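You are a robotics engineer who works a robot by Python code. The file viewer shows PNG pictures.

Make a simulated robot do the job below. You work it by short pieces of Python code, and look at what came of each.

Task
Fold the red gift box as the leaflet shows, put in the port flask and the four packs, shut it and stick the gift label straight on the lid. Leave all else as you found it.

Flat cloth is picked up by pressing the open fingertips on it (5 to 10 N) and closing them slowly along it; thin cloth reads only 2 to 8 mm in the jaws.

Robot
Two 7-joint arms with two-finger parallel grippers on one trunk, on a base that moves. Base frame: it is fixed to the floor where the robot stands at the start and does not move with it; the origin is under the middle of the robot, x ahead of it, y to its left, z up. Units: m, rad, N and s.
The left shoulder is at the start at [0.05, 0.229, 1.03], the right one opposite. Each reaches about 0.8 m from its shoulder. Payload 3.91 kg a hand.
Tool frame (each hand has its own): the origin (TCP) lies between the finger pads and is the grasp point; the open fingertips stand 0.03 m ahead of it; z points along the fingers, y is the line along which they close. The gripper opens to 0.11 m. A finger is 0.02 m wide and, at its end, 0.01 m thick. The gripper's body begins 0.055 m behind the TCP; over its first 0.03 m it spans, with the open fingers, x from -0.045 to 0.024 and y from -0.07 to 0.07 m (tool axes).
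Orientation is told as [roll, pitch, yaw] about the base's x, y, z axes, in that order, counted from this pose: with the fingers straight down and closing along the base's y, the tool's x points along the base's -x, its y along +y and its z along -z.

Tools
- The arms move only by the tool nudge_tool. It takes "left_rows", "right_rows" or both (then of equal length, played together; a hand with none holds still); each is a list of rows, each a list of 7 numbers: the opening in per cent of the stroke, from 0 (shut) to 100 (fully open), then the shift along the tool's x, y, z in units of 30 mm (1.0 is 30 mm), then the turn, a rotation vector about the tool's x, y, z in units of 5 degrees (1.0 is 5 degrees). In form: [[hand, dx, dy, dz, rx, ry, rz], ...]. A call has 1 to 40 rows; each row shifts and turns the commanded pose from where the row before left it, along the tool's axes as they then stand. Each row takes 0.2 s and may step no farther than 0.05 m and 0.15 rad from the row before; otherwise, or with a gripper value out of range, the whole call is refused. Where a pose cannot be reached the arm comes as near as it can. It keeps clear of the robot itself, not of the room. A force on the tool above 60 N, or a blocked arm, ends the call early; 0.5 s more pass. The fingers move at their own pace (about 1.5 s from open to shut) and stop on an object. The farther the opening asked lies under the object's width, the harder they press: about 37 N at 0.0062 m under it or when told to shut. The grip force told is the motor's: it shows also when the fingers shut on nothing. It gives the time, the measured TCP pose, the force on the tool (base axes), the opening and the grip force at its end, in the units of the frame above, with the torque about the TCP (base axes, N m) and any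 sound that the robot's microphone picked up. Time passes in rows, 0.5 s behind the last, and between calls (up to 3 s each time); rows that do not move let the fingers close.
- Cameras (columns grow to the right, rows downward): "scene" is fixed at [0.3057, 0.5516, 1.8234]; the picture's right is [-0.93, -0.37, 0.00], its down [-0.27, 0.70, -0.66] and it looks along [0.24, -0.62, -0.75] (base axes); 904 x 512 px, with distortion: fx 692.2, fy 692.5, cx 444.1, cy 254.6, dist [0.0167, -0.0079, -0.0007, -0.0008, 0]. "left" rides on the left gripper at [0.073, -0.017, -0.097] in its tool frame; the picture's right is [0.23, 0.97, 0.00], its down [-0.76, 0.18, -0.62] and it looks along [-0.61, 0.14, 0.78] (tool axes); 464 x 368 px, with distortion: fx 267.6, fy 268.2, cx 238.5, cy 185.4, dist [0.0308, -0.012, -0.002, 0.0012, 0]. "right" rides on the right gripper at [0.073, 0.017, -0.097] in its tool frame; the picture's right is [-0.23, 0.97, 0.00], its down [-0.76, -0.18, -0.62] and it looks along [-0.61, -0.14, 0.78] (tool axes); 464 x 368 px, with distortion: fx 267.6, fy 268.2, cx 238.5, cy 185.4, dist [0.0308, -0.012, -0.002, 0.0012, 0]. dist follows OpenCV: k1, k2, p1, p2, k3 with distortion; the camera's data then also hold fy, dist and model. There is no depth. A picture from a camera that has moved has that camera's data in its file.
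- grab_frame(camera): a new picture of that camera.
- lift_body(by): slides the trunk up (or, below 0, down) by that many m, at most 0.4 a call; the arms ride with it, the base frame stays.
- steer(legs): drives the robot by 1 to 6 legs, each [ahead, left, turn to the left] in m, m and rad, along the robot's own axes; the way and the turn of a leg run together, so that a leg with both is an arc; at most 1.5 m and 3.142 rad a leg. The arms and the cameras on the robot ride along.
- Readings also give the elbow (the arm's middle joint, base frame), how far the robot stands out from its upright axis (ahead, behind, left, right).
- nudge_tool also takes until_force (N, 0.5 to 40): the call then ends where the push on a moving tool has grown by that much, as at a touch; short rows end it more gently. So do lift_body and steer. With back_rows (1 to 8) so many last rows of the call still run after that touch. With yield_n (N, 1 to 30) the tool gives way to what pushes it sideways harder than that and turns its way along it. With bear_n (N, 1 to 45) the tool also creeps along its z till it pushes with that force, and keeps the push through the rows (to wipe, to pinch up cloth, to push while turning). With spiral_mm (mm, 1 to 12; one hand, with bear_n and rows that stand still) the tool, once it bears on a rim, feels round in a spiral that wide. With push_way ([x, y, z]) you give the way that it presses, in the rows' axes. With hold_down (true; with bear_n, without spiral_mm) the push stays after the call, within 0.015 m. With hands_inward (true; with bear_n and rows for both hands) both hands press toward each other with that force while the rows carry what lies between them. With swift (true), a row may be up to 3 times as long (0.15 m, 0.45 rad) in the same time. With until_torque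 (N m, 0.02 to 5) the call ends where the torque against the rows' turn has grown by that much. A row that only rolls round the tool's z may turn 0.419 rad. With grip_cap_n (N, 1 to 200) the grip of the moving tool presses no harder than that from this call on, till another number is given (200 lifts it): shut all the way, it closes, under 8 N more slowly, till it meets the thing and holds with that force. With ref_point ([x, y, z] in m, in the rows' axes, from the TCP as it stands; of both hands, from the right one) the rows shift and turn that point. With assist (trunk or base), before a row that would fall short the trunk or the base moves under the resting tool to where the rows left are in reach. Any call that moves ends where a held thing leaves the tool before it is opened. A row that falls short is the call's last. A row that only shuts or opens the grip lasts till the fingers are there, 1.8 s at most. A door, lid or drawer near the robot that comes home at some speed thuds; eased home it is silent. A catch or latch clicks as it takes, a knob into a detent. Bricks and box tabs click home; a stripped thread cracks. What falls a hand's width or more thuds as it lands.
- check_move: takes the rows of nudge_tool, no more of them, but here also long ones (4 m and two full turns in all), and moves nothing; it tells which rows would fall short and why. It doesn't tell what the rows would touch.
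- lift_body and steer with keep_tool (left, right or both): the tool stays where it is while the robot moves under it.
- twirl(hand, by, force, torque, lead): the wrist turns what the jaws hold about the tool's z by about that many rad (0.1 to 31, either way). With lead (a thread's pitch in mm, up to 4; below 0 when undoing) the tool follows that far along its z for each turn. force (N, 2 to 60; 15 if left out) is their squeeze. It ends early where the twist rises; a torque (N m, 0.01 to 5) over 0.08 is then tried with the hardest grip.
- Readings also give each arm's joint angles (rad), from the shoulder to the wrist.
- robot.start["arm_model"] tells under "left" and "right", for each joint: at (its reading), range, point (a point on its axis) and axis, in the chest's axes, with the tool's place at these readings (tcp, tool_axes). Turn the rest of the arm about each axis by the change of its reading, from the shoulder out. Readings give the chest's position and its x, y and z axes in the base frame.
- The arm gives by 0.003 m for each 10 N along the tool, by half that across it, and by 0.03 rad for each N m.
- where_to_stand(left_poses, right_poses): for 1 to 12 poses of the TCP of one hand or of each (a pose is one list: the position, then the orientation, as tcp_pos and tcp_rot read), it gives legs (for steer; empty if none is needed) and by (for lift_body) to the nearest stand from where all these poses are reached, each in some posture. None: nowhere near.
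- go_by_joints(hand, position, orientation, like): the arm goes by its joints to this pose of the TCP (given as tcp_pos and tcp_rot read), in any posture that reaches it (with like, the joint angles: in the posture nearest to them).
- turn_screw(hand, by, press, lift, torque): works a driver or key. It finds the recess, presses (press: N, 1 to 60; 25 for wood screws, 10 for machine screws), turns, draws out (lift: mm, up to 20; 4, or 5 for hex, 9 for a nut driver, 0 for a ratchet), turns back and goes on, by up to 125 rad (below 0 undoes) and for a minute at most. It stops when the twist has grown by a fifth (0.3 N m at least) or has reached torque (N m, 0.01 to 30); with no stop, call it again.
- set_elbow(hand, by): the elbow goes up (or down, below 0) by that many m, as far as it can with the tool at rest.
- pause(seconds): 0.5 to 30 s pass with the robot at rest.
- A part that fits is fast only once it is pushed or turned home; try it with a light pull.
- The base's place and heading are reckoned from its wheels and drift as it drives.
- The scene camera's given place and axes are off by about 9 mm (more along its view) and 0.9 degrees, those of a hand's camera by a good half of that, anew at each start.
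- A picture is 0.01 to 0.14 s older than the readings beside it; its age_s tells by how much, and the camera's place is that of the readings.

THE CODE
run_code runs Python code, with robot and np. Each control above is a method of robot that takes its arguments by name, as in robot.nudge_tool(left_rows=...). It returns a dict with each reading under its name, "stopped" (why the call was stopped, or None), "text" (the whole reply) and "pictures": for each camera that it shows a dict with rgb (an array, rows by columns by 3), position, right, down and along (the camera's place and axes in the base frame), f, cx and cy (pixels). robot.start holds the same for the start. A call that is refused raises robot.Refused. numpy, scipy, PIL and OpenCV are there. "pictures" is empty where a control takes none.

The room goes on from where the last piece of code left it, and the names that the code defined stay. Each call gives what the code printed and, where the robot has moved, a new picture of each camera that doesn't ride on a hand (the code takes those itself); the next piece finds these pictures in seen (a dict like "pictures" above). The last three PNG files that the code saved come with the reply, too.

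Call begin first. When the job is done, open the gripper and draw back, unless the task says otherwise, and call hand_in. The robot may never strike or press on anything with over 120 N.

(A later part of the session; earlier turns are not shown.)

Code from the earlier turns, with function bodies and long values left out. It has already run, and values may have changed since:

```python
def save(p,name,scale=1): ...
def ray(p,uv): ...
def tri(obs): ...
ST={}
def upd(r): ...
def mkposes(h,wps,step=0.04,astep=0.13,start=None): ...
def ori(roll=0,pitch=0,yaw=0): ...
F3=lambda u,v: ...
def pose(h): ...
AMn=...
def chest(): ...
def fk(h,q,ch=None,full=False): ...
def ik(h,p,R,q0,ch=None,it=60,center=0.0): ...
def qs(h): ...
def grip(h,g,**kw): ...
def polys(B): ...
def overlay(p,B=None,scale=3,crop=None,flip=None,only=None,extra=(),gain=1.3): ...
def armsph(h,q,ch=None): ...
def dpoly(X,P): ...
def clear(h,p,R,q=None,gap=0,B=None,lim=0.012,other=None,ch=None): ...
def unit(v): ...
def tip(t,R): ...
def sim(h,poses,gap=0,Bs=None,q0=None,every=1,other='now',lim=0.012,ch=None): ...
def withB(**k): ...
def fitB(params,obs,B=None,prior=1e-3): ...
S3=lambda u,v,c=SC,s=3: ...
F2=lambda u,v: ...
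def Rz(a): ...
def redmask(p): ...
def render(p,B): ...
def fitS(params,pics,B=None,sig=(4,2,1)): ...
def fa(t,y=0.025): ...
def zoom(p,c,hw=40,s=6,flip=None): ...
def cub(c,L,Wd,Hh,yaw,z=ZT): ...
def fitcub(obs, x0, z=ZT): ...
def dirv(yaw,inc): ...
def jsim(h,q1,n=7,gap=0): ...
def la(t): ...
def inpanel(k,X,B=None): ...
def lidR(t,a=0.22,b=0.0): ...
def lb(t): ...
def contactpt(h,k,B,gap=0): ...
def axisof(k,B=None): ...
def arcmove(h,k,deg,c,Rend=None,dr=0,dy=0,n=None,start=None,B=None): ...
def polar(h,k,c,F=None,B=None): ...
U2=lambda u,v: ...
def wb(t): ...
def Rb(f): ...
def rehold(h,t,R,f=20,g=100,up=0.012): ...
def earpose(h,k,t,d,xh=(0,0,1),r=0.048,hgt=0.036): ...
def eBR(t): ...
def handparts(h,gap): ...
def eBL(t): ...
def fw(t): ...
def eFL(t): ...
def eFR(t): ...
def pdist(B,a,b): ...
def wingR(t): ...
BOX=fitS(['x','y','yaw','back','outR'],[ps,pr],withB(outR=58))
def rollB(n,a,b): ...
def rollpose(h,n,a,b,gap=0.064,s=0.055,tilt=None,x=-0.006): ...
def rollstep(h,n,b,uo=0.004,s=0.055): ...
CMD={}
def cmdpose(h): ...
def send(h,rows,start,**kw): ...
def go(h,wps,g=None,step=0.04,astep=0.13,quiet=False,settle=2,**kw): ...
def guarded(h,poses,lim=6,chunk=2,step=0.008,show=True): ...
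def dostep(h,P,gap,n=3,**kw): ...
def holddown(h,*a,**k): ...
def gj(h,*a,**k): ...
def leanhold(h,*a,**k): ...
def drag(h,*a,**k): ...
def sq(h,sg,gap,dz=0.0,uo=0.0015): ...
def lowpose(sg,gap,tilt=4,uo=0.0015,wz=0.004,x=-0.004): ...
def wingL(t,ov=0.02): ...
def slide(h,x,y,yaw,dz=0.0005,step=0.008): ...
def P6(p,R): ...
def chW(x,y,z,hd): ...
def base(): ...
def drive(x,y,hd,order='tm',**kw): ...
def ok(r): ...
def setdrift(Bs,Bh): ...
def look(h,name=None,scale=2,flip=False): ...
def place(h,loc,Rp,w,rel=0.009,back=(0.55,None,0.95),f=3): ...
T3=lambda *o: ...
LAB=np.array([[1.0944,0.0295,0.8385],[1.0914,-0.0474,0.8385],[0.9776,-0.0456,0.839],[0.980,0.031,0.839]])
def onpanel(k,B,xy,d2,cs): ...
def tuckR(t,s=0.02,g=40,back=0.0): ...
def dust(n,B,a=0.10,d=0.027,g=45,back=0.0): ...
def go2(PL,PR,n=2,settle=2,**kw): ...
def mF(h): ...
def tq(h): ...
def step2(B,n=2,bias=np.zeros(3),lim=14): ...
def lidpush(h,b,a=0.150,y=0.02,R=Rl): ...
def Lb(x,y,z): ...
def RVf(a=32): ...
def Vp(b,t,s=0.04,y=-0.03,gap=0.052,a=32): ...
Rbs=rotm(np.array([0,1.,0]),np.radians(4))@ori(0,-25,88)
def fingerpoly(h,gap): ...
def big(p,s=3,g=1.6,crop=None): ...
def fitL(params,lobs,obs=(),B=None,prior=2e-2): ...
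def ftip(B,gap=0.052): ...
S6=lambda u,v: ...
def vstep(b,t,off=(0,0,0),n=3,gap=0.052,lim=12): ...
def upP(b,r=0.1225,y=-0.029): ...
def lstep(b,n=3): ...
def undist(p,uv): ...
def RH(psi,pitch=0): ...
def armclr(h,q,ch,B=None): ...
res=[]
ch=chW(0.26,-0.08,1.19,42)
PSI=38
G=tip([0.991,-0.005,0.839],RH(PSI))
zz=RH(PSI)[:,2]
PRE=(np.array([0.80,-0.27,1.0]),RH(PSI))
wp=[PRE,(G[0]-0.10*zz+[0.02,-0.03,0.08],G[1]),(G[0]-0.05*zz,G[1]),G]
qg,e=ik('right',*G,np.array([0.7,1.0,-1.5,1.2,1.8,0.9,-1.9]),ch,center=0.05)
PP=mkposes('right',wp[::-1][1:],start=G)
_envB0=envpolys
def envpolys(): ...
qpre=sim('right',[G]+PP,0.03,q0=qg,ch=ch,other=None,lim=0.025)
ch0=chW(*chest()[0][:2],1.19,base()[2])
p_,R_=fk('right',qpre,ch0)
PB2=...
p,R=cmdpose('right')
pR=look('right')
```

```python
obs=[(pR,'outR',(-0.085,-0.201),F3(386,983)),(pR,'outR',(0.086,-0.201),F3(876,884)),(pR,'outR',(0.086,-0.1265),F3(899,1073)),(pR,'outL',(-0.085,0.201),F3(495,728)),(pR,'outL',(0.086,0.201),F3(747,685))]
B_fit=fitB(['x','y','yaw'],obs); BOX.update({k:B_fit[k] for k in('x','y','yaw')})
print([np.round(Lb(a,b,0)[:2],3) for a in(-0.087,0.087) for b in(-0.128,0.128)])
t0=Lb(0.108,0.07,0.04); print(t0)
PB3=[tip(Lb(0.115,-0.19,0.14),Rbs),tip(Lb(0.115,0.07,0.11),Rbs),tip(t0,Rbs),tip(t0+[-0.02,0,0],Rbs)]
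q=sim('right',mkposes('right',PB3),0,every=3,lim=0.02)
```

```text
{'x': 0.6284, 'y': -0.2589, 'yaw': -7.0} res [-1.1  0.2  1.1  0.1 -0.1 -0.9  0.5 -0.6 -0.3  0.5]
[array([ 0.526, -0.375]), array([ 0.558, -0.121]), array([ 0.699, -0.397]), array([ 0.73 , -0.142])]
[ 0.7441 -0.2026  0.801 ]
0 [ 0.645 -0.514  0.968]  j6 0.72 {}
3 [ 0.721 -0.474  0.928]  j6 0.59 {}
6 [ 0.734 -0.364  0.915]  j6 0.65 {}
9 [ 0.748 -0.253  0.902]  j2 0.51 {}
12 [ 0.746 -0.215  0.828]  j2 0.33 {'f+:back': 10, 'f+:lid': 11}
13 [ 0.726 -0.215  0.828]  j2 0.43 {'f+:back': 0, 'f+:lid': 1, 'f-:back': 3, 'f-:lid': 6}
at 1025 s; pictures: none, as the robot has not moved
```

```python
ok(go('right',PB3[:2],g=0,quiet=True)); ok(go('right',PB3[2:3],quiet=True,step=0.02))
g=guarded('right',[tip(t0+[-0.023,0,0],Rbs)],lim=6,chunk=3,step=0.003)
p,R=cmdpose('right'); ok(go('right',[(p+[0.015,0,0.01],None),(p+[0.015,0,0.09],None)],quiet=True,step=0.015))
ok(go('right',[((0.60,-0.52,1.0),ori(0,-40,88))],g=100,quiet=True))
pR=look('right'); save(overlay(pR,withB(x=0.622,yaw=-1.5),scale=3,only=['lid','front','outR','outL']),'a.png')
```

```text
[[-0.7, -1.1, 0.2], [1.1, 0.2, 0.9], [2.7, 0.3, -0.3]]
at 1036 s; pictures: scene, a.png
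```

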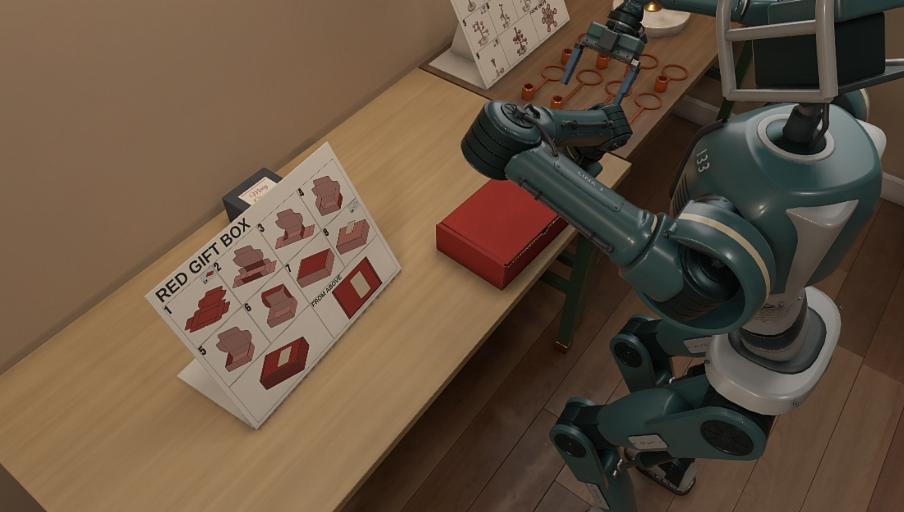

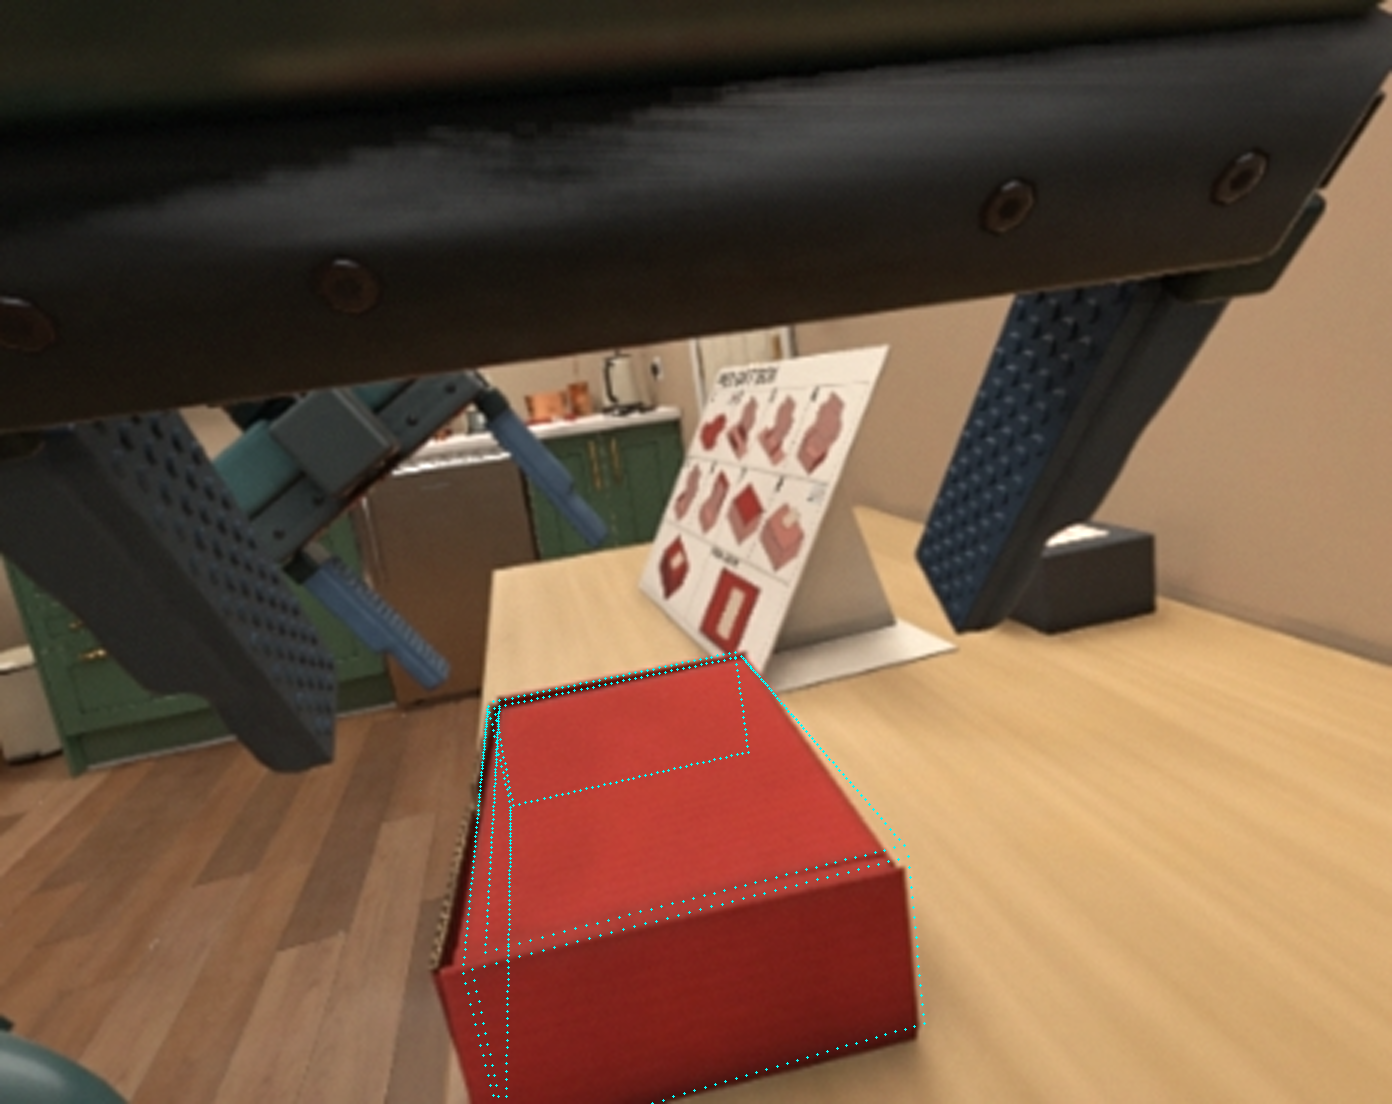

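```python
obs=[(pR,'outR',(-0.085,-0.201),F3(437,972)),(pR,'outR',(0.086,-0.201),F3(904,870)),(pR,'outR',(0.086,-0.1265),F3(916,1038)),(pR,'outL',(-0.085,0.201),F3(498,698)),(pR,'outL',(0.086,0.201),F3(743,652))]
B_fit=fitB(['x','y','yaw'],obs); BOX.update({k:B_fit[k] for k in('x','y','yaw')})
print([np.round(Lb(a,b,0)[:2],3) for a in(-0.087,0.087) for b in(-0.128,0.128)])
PRE=(np.array([0.85,-0.29,0.97]),RH(PSI))
wp=[(G[0]+[-0.005,-0.06,0],G[1]),(G[0]+[-0.02,-0.09,0.07],G[1]),PRE]
qpre=sim('right',[G]+mkposes('right',wp,start=G),0.03,q0=qg,ch=ch,other=None,lim=0.025,every=2); print(np.round(qpre,2))
ch0=chW(*chest()[0][:2],1.19,base()[2]); Ppark=fk('right',qpre,ch0); print(np.round(Ppark[0],3),np.round(qs('right'),2))
q0=qs('right')
for s in np.linspace(0,1,7):
    q=q0+(qpre-q0)*s; p,R=fk('right',q,ch0); print(np.round(p,3),np.round(R[:,2],2),clear('right',p,R,q,0.1,lim=0.04,ch=ch0))
```

```text
{'x': 0.6192, 'y': -0.2606, 'yaw': -4.5} res [-0.9  0.   1.4  0.2 -0.1 -0.4  0.7 -0.5 -1.2 -0.3]
[array([ 0.522, -0.381]), array([ 0.543, -0.126]), array([ 0.696, -0.395]), array([ 0.716, -0.14 ])]
0 [ 0.967 -0.023  0.839]  j7 0.99 {'f+:disp': 18, 'f-:disp': 25, 'body:table': 17, 'body:plate': 14, 'arm:table': 27}
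2 [ 0.962 -0.083  0.839]  j5 1.10 {'f+:disp': 24, 'body:table': 17, 'arm:table': 27}
4 [ 0.947 -0.113  0.909]  j4 0.88 {}
6 [ 0.915 -0.172  0.929]  j4 0.73 {}
8 [ 0.882 -0.231  0.95 ]  j4 0.64 {}
10 [ 0.85 -0.29  0.97]  j4 0.60 {}
[ 0.26  1.87 -1.57  1.92  1.65  1.31 -1.64]
[ 0.456 -0.817  0.97 ] [ 1.4   1.24 -1.31  1.79  2.13 -1.31 -1.05]
[ 0.598 -0.523  1.061] [ 0.02  0.64 -0.77] {}
[ 0.631 -0.556  0.994] [ 0.32  0.64 -0.7 ] {}
[ 0.639 -0.614  0.938] [ 0.59  0.49 -0.64] {}
[ 0.619 -0.681  0.904] [ 0.79  0.29 -0.54] {}
[ 0.576 -0.744  0.898] [ 0.91  0.09 -0.4 ] {'f+:rings': 33}
[ 0.518 -0.791  0.922] [ 0.98 -0.05 -0.21] {}
[ 0.456 -0.817  0.97 ] [ 1.   -0.08 -0.  ] {}
at 1036 s; pictures: none, as the robot has not moved
```

```python
CMD.clear(); r=ok(upd(robot.lift_body(by=float(1.26-chest()[0][2])))); print(chest()[0])
Ppark=fk('right',qpre)
r=gj('right',*Ppark,like=qpre)
print(pose('left'),chest()[0]); grip('right',0.04/0.11*100)
```

```text
[ 0.1633 -0.2628  1.2582]
t=1042 stop=None
 r p=[ 0.4526 -0.8192  1.0383] z=[ 1.   -0.08 -0.  ] y=[-0.  0. -1.] F=[-0.3 -0.8 -0.6] T=[-0.03  0.02  0.02] gap=0.1099 gf=0.0 q=[ 0.3  1.9 -1.6  1.9  1.6  1.3 -1.6]
   stops so far: 1
(array([ 0.5571, -0.2695,  1.0853]), array([[ 0.0224,  0.8481,  0.5293],
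       [ 0.9997, -0.0179, -0.0136],
       [-0.002 ,  0.5295, -0.8483]])) [ 0.1631 -0.2626  1.2603]
at 1044 s; pictures: scene
```

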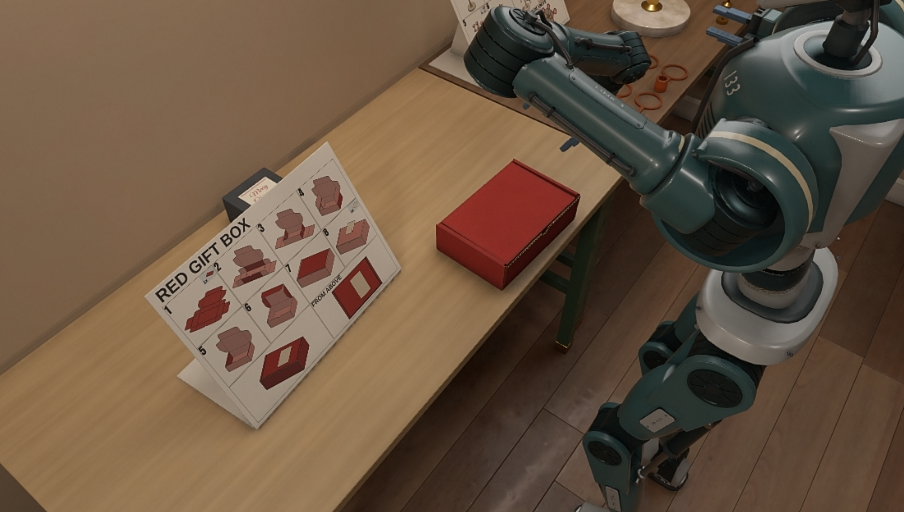

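```python
ok(drive(0.26,-0.08,42,order='tm'))
print(pose('right'),pose('left')[0],chest()[0])
pR=look('right'); save(overlay(pR,scale=3,only=[],extra=[LAB,envpolys()['leaf'],envpolys()['disp'],envpolys()['plate']]),'a.png')
```

```text
[ 0.163 -0.26  41.643] None []
[ 0.267 -0.08  41.413] None []
(array([ 0.8525, -0.2941,  1.0374]), array([[ 0.6099,  0.0016,  0.7924],
       [-0.7924, -0.0051,  0.6099],
       [ 0.005 , -1.    , -0.0018]])) [0.5614 0.1815 1.0853] [ 0.2689 -0.0768  1.2608]
at 1048 s; pictures: scene, a.png
```

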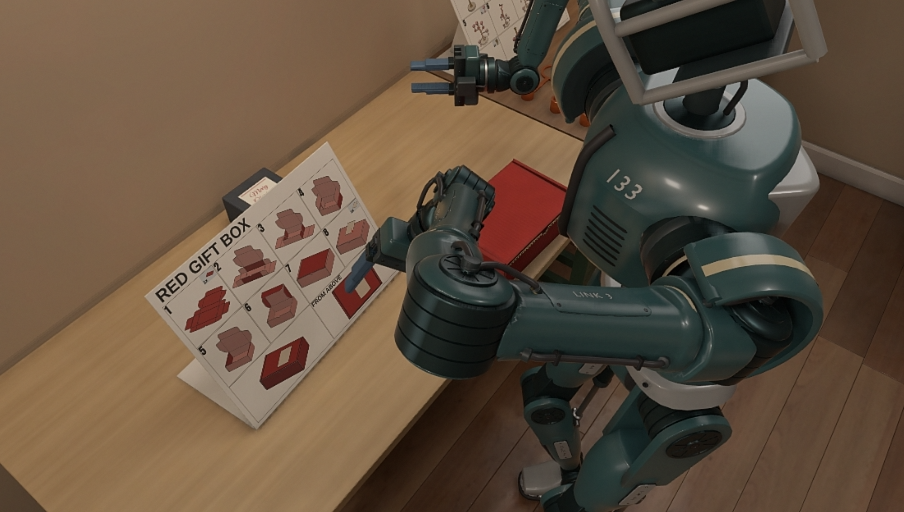

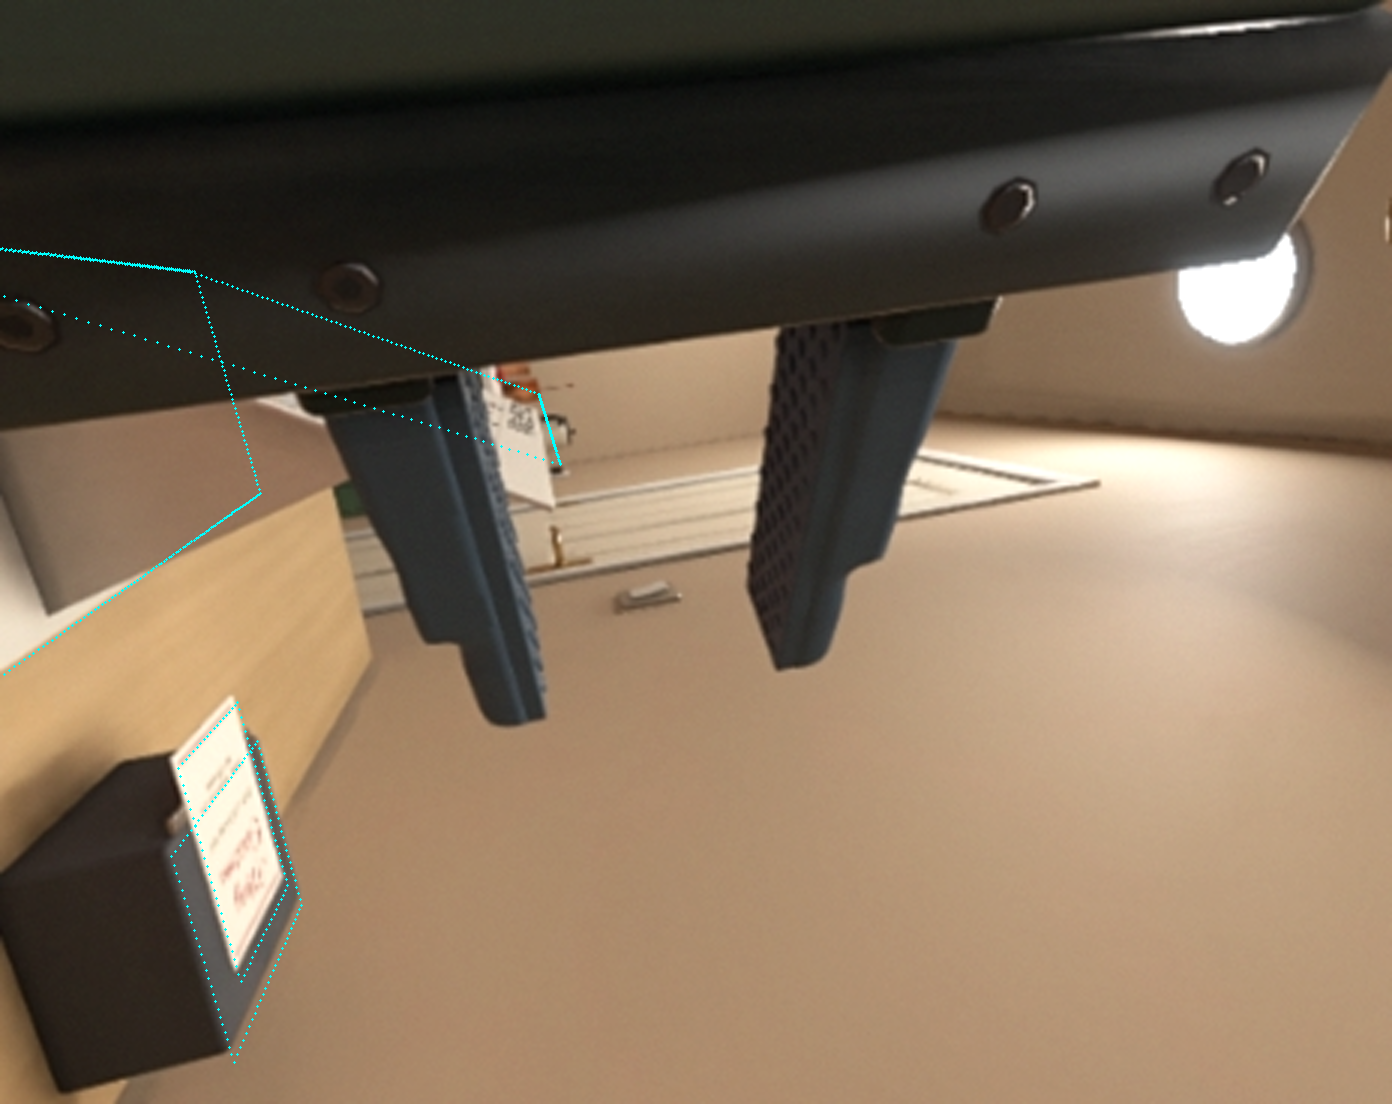

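```python
LV=[pR]
CMD.clear(); r=ok(upd(robot.lift_body(by=float(1.19-chest()[0][2]))))
V1=(np.array([0.92,-0.17,0.96]),RH(PSI)); V2=(np.array([0.95,-0.125,0.895]),RH(PSI)); V3=(np.array([0.955,-0.115,0.845]),RH(PSI))
sim('right',mkposes('right',[V1,V2,V3]),0.04,lim=0.03,every=2)
for i,V in enumerate((V1,V2)):
    ok(go('right',[V],quiet=True,step=0.025,settle=4)); p_=look('right'); LV.append(p_)
def rotv(im): return np.ascontiguousarray(np.rot90(im,1))
save(big(LV[1],3,1.0),'a.png'); save(big(LV[2],3,1.0),'b.png'); print(np.round(qs('right'),2),chest()[0])
```

```text
0 [ 0.87  -0.264  0.966]  j4 0.59 {}
2 [ 0.903 -0.201  0.962]  j4 0.62 {}
4 [ 0.93  -0.155  0.938]  j4 0.73 {}
6 [ 0.95  -0.125  0.895]  j4 0.92 {}
8 [ 0.955 -0.115  0.845]  j4 1.11 {'body:table': 23, 'arm:table': 33}
[ 0.45  1.35 -1.29  1.6   1.8   0.88 -1.94] [ 0.2656 -0.0807  1.19  ]
at 1053 s; pictures: scene, a.png, b.png
```

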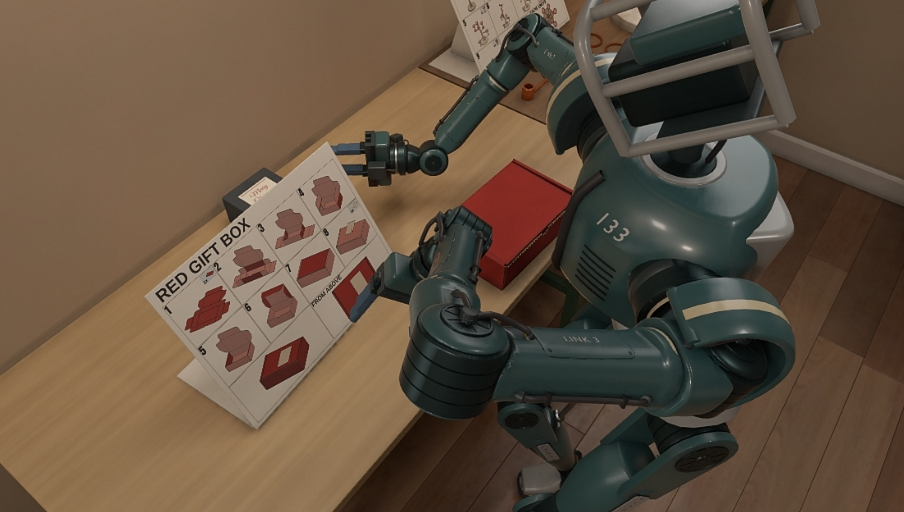

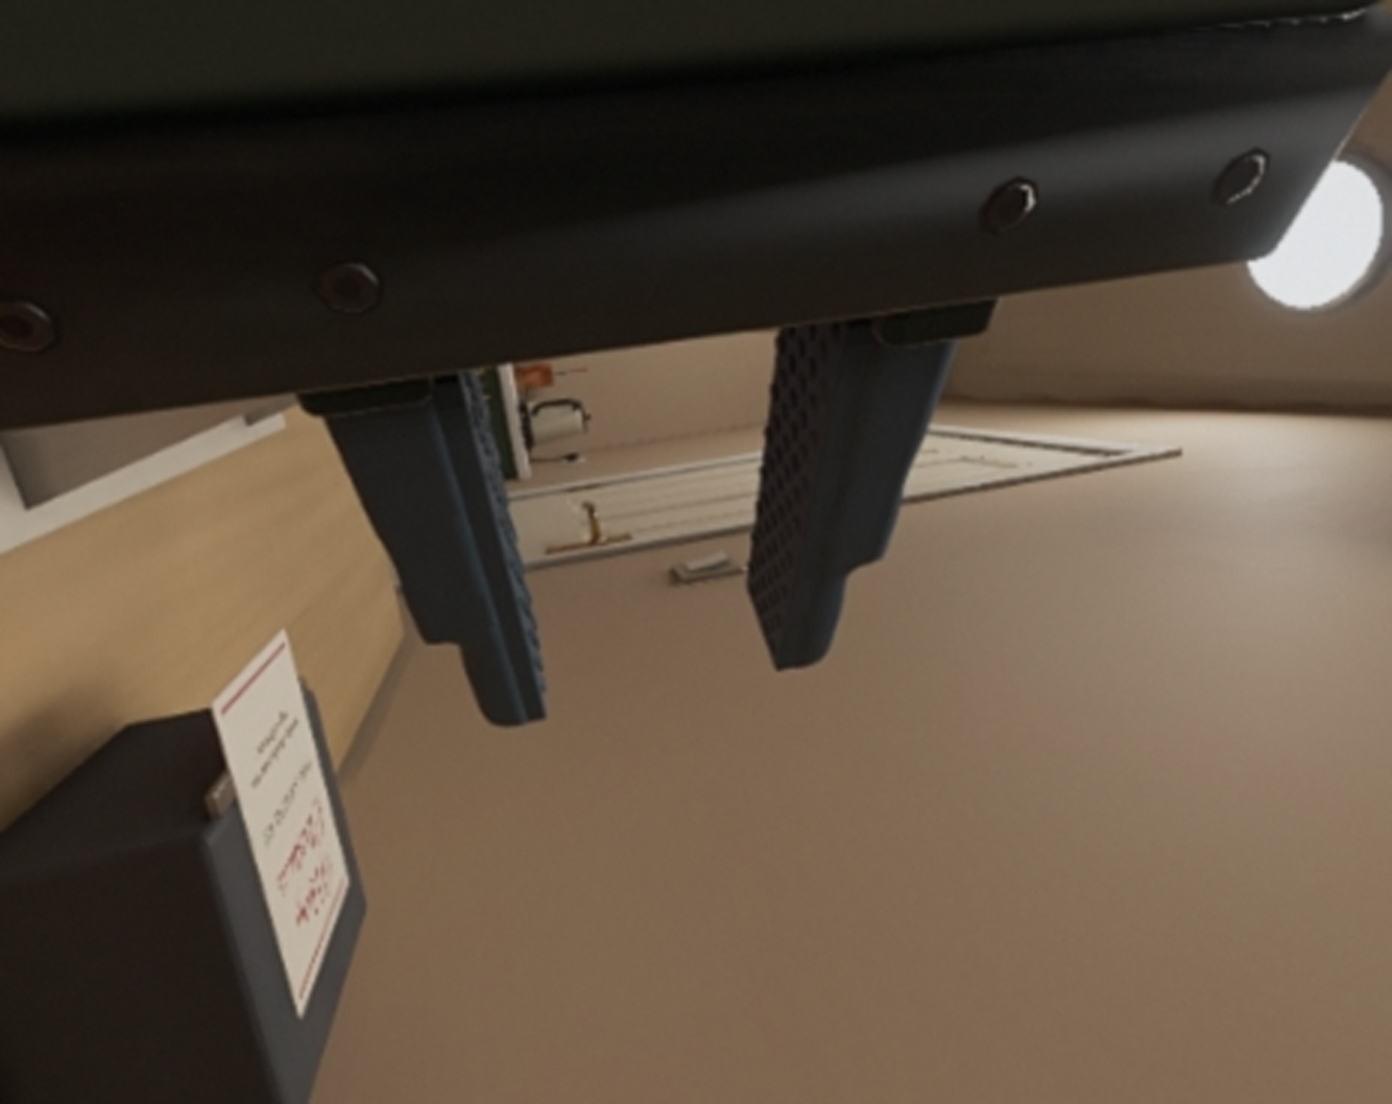

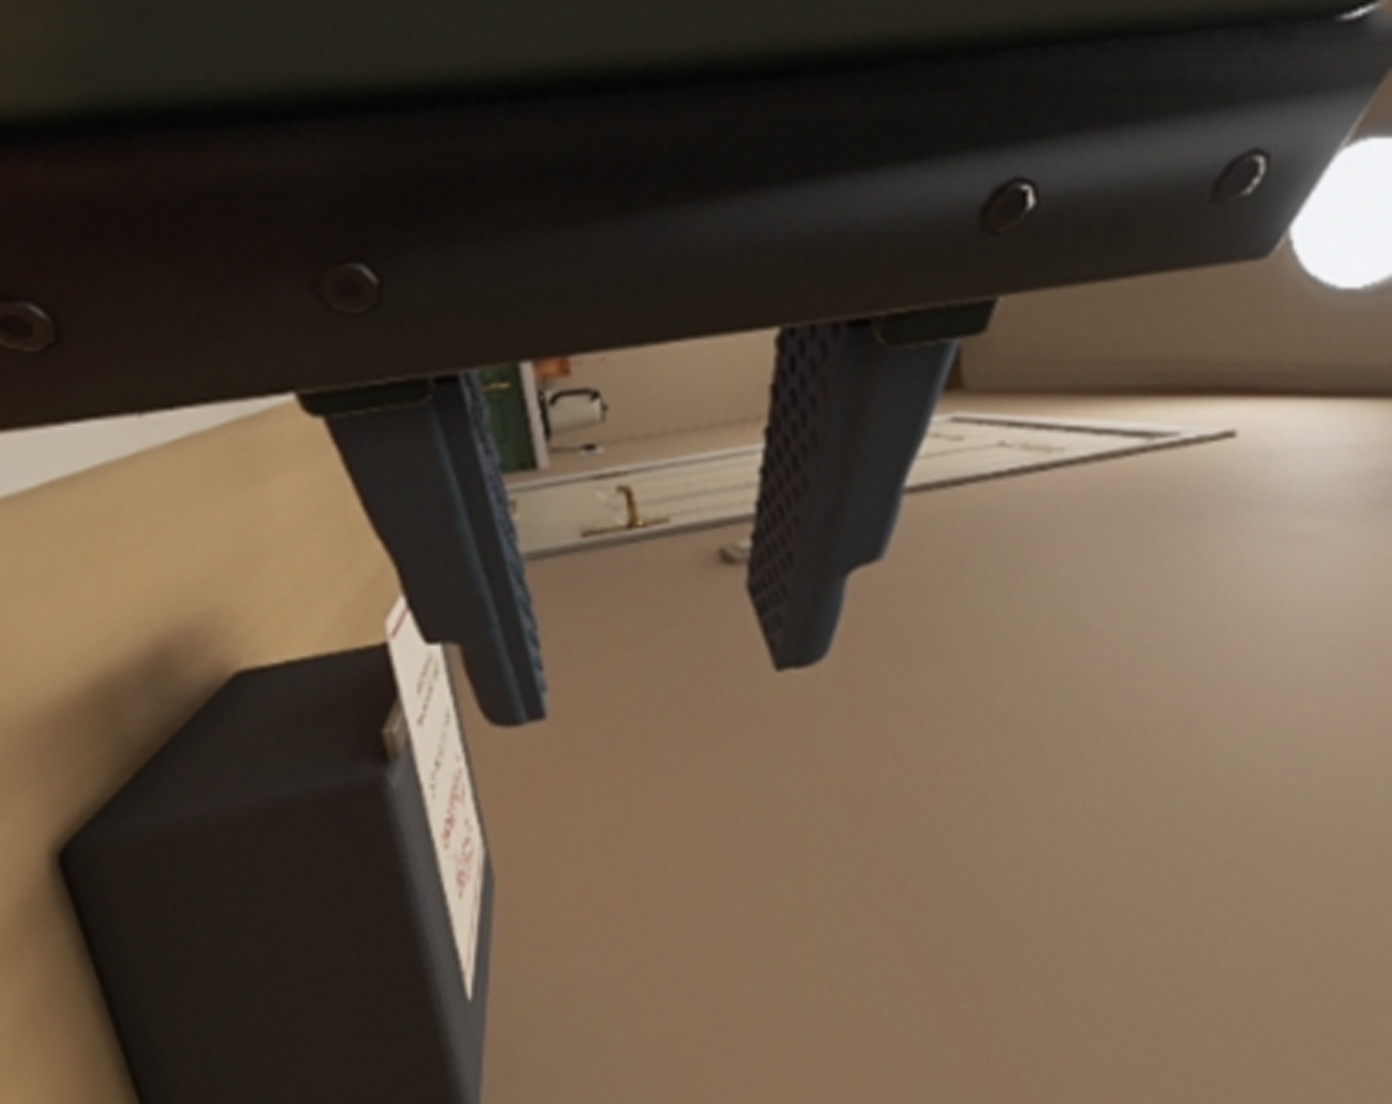

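```python
sim('right',[V3],0.04,lim=0.04)
ok(go('right',[V3],quiet=True,step=0.015,settle=4)); LV.append(look('right')); save(big(LV[3],3,1.2),'a.png')
cor={'FL':[(0,(285,880)),(1,(349,884)),(2,(485,858))],'FR':[(0,(237,972)),(1,(301,1019)),(2,(471,1000))],'NR':[(0,(173,761)),(1,(212,706)),(2,(386,620))],'NL':[(0,(232,695)),(1,(284,628))],'bar':[(0,(167,825)),(1,(207,800)),(2,(383,735))]}
for k,v in cor.items(): print(k,tri([(LV[i],F3(*uv)) for i,uv in v]))
print(np.round(qs('right'),2),armclr('right',qs('right'),None))
```

```text
0 [ 0.955 -0.115  0.845]  j4 1.11 {'body:table': 23, 'arm:back': 47, 'arm:lid': 47, 'arm:table': 33}
FL (array([1.0929, 0.0335, 0.836 ]), [array([0.3, 0. ]), array([-0.6, -1.8]), array([0.4, 1.9])])
FR (array([ 1.0885, -0.0428,  0.836 ]), [array([0.1, 0.5]), array([-0.3, -1.5]), array([0.2, 1. ])])
NR (array([ 0.9747, -0.042 ,  0.8362]), [array([0.1, 0.5]), array([-0.2, -1. ]), array([-0.1,  0.3])])
NL (array([0.9719, 0.0224, 0.8406]), [array([0.3, 0.2]), array([-0.4, -0.3])])
bar (array([ 1.    , -0.0522,  0.8316]), [array([-0.3,  0.5]), array([ 0.3, -1.8]), array([0.1, 1.1])])
[ 0.44  1.19 -1.3   1.41  1.71  0.9  -1.88] 0.04498100261562238
at 1054 s; pictures: scene, a.png
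```

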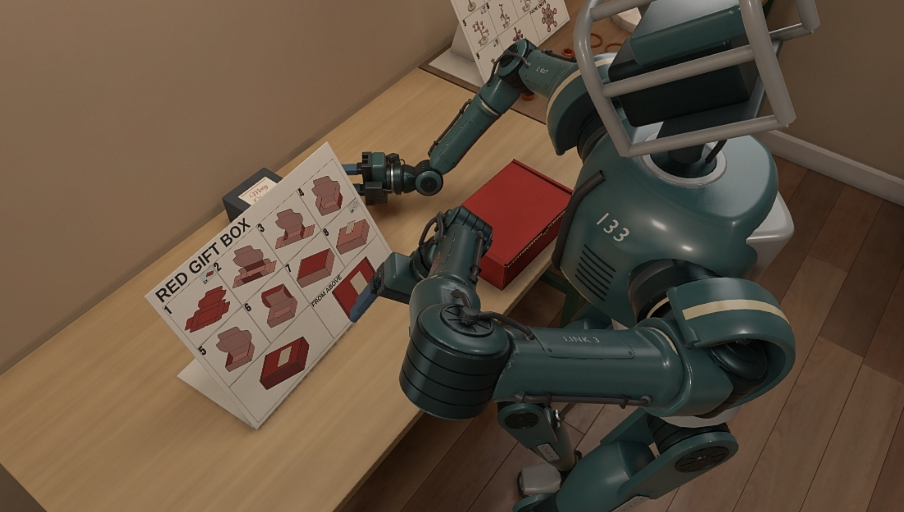

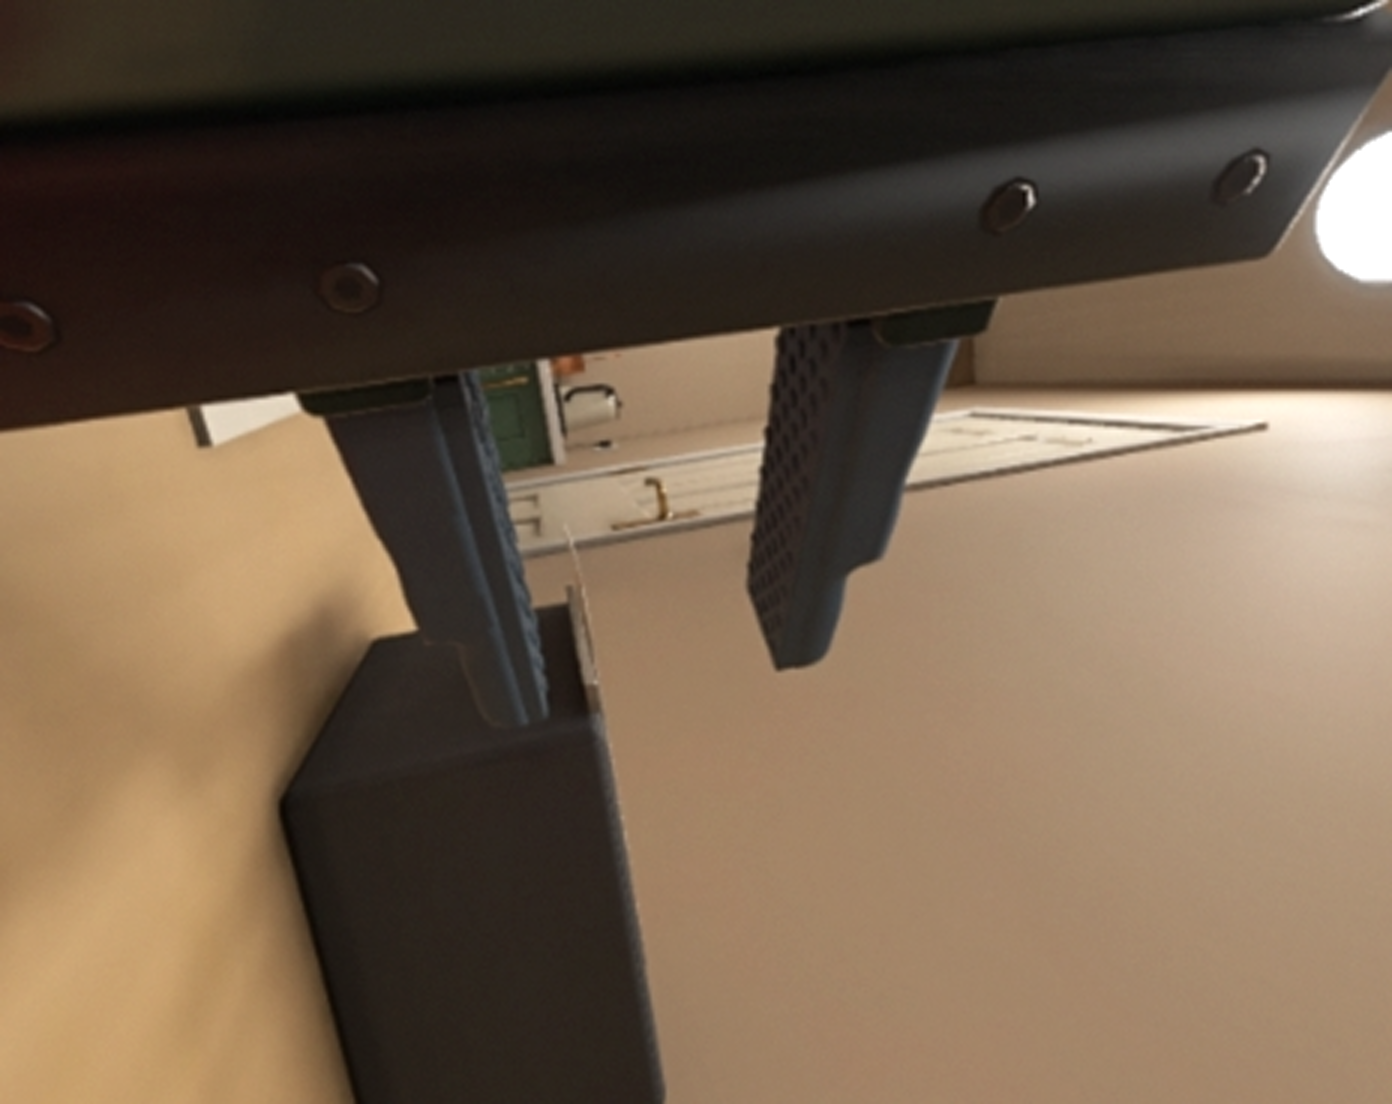

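```python
def zat(p,uv,xy):
    d=ray(p,uv); o=np.array(p['position']); t=np.linalg.norm(np.array(xy)-o[:2])/np.linalg.norm(d[:2]); return o+t*d
print(zat(LV[3],F3(567,525),(0.977,0.034)),zat(LV[3],F3(622,800),(1.03,-0.042)),zat(LV[3],F3(650,990),(1.0885,-0.043)))
ZL=0.8365
G=tip([0.9895,-0.012,ZL],RH(PSI))
wp=[(G[0]+[-0.004,-0.05,0],G[1]),(G[0]+[-0.004,0,0],G[1])]
sim('right',wp+[G],0.03,lim=0.03)
ok(go('right',wp[:1],g=0.03/0.11*100,quiet=True,step=0.015))
g=guarded('right',wp[1:],lim=3.5,chunk=3,step=0.008)
upd(robot.pause(seconds=0.6)); print(mF('right'),(pose('right')[0]-wp[1][0])*1000,np.round(pose('right')[1],3))
LAB2=np.array([[1.0915,0.0338,ZL],[1.0888,-0.0432,ZL],[0.9747,-0.041,ZL],[0.977,0.036,ZL]])
pR=look('right'); save(overlay(pR,scale=3,only=[],extra=[LAB2]+fingerpoly('right',0.03)),'a.png'); save(big(pR,3,1.3),'b.png')
```

```text
[0.9766 0.0341 0.8354] [ 1.0357 -0.0453  0.8355] [ 1.0934 -0.0473  0.8346]
0 [ 0.962 -0.08   0.836]  j7 1.07 {'f+:disp': 24, 'f-:disp': 27, 'body:table': 14, 'arm:table': 24}
1 [ 0.962 -0.03   0.836]  j7 0.95 {'f+:disp': 24, 'f-:disp': 27, 'body:table': 14, 'body:plate': 11, 'arm:table': 24}
2 [ 0.966 -0.03   0.836]  j7 0.96 {'f+:disp': 21, 'f-:disp': 24, 'body:table': 14, 'body:plate': 11, 'arm:table': 24}
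[[0.4, 0.2, 0.0], [-0.9, 0.2, -0.7], [1.0, -0.2, -0.7]]
[ 0.0633  0.4207 -0.1   ] [-0.7575 -2.1915  1.4   ] [[ 0.612  0.     0.791]
 [-0.791  0.002  0.612]
 [-0.001 -1.     0.001]]
at 1059 s; pictures: scene, a.png, b.png
```

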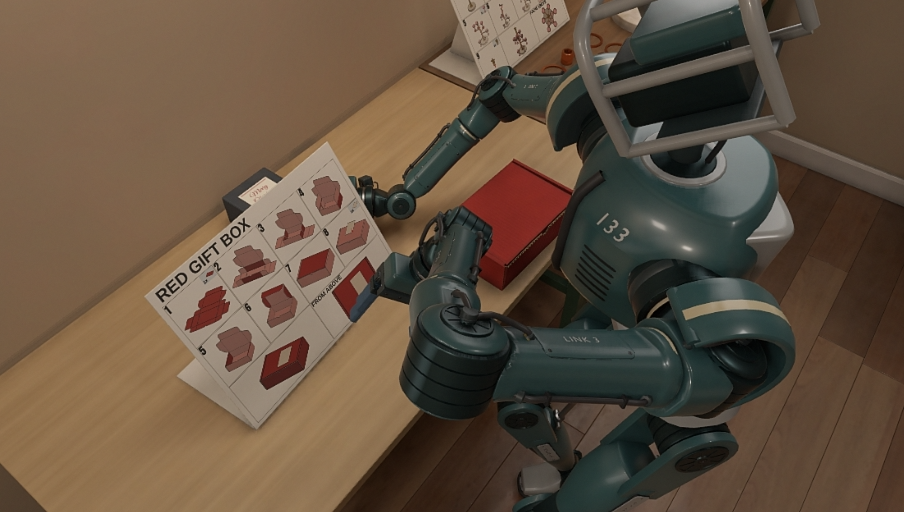

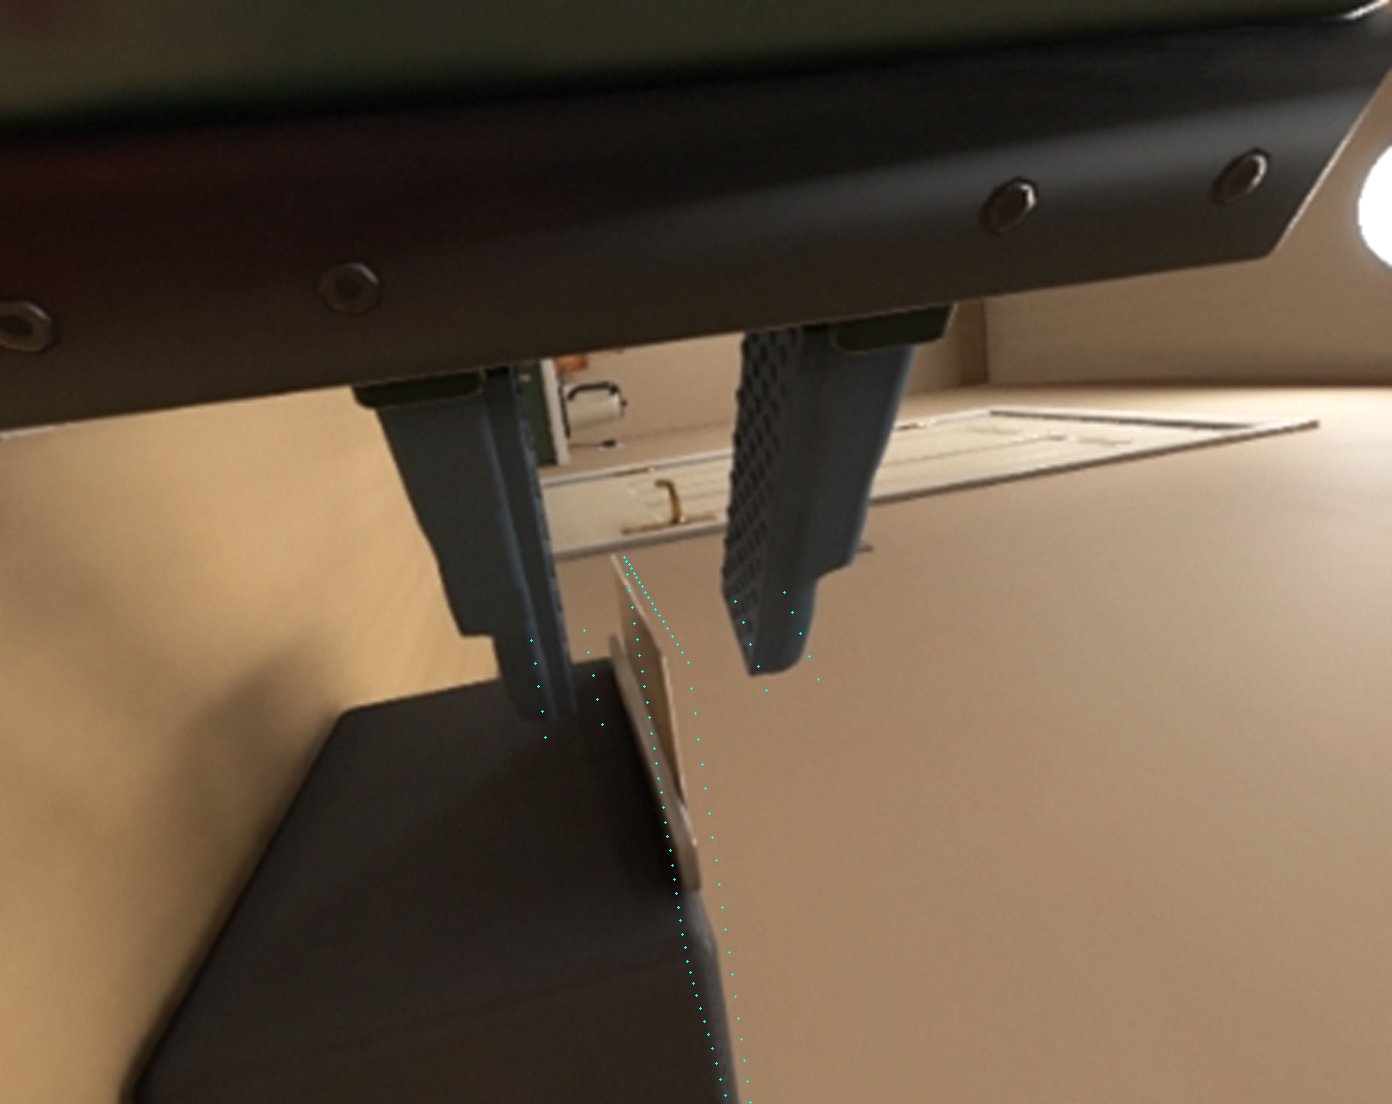

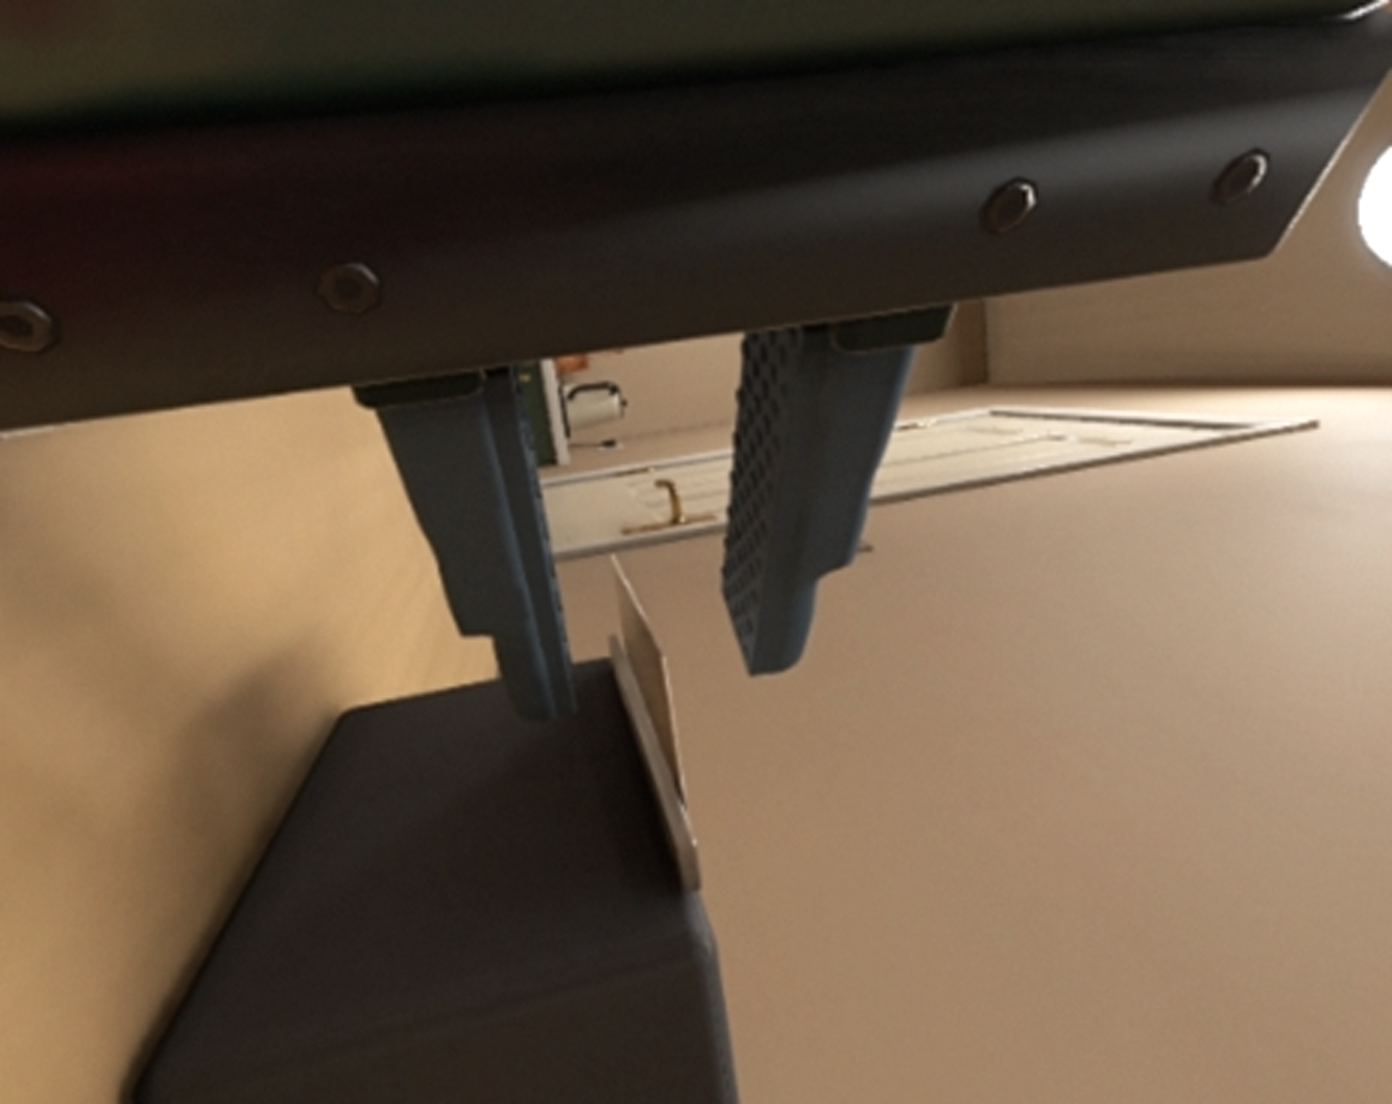

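```python
G=tip([0.991,-0.011,ZL-0.0012],RH(PSI))
g=guarded('right',[G],lim=3.5,chunk=3,step=0.003)
upd(robot.pause(seconds=0.6)); print(mF('right'),pose('right')[0]+0.03*pose('right')[1][:,2])
grip('right',0.012/0.11*100); pa=look('right')
r=grip('right',0,grip_cap_n=15); upd(robot.pause(seconds=1.0)); print(mF('right'),tq('right'),ST['right_finger_gap'],ST['right_finger_force'])
pR=look('right'); save(big(pa,5,1.3,(100,100,330,330)),'a.png'); save(big(pR,5,1.3,(100,100,330,330)),'b.png'); PG=pose('right'); print(PG)
```

```text
[[-0.7, -0.1, -0.8]]
[ 0.1463 -0.0436 -0.02  ] [ 0.9912 -0.0122  0.8348]
[-0.272   0.1652  0.03  ] [-0.0186 -0.0464  0.    ] 0.0 4.9
(array([ 0.9675, -0.0307,  0.8347]), array([[ 0.6139,  0.0003,  0.7894],
       [-0.7894,  0.0015,  0.6139],
       [-0.001 , -1.    ,  0.0012]]))
at 1067 s; pictures: scene, a.png, b.png
```

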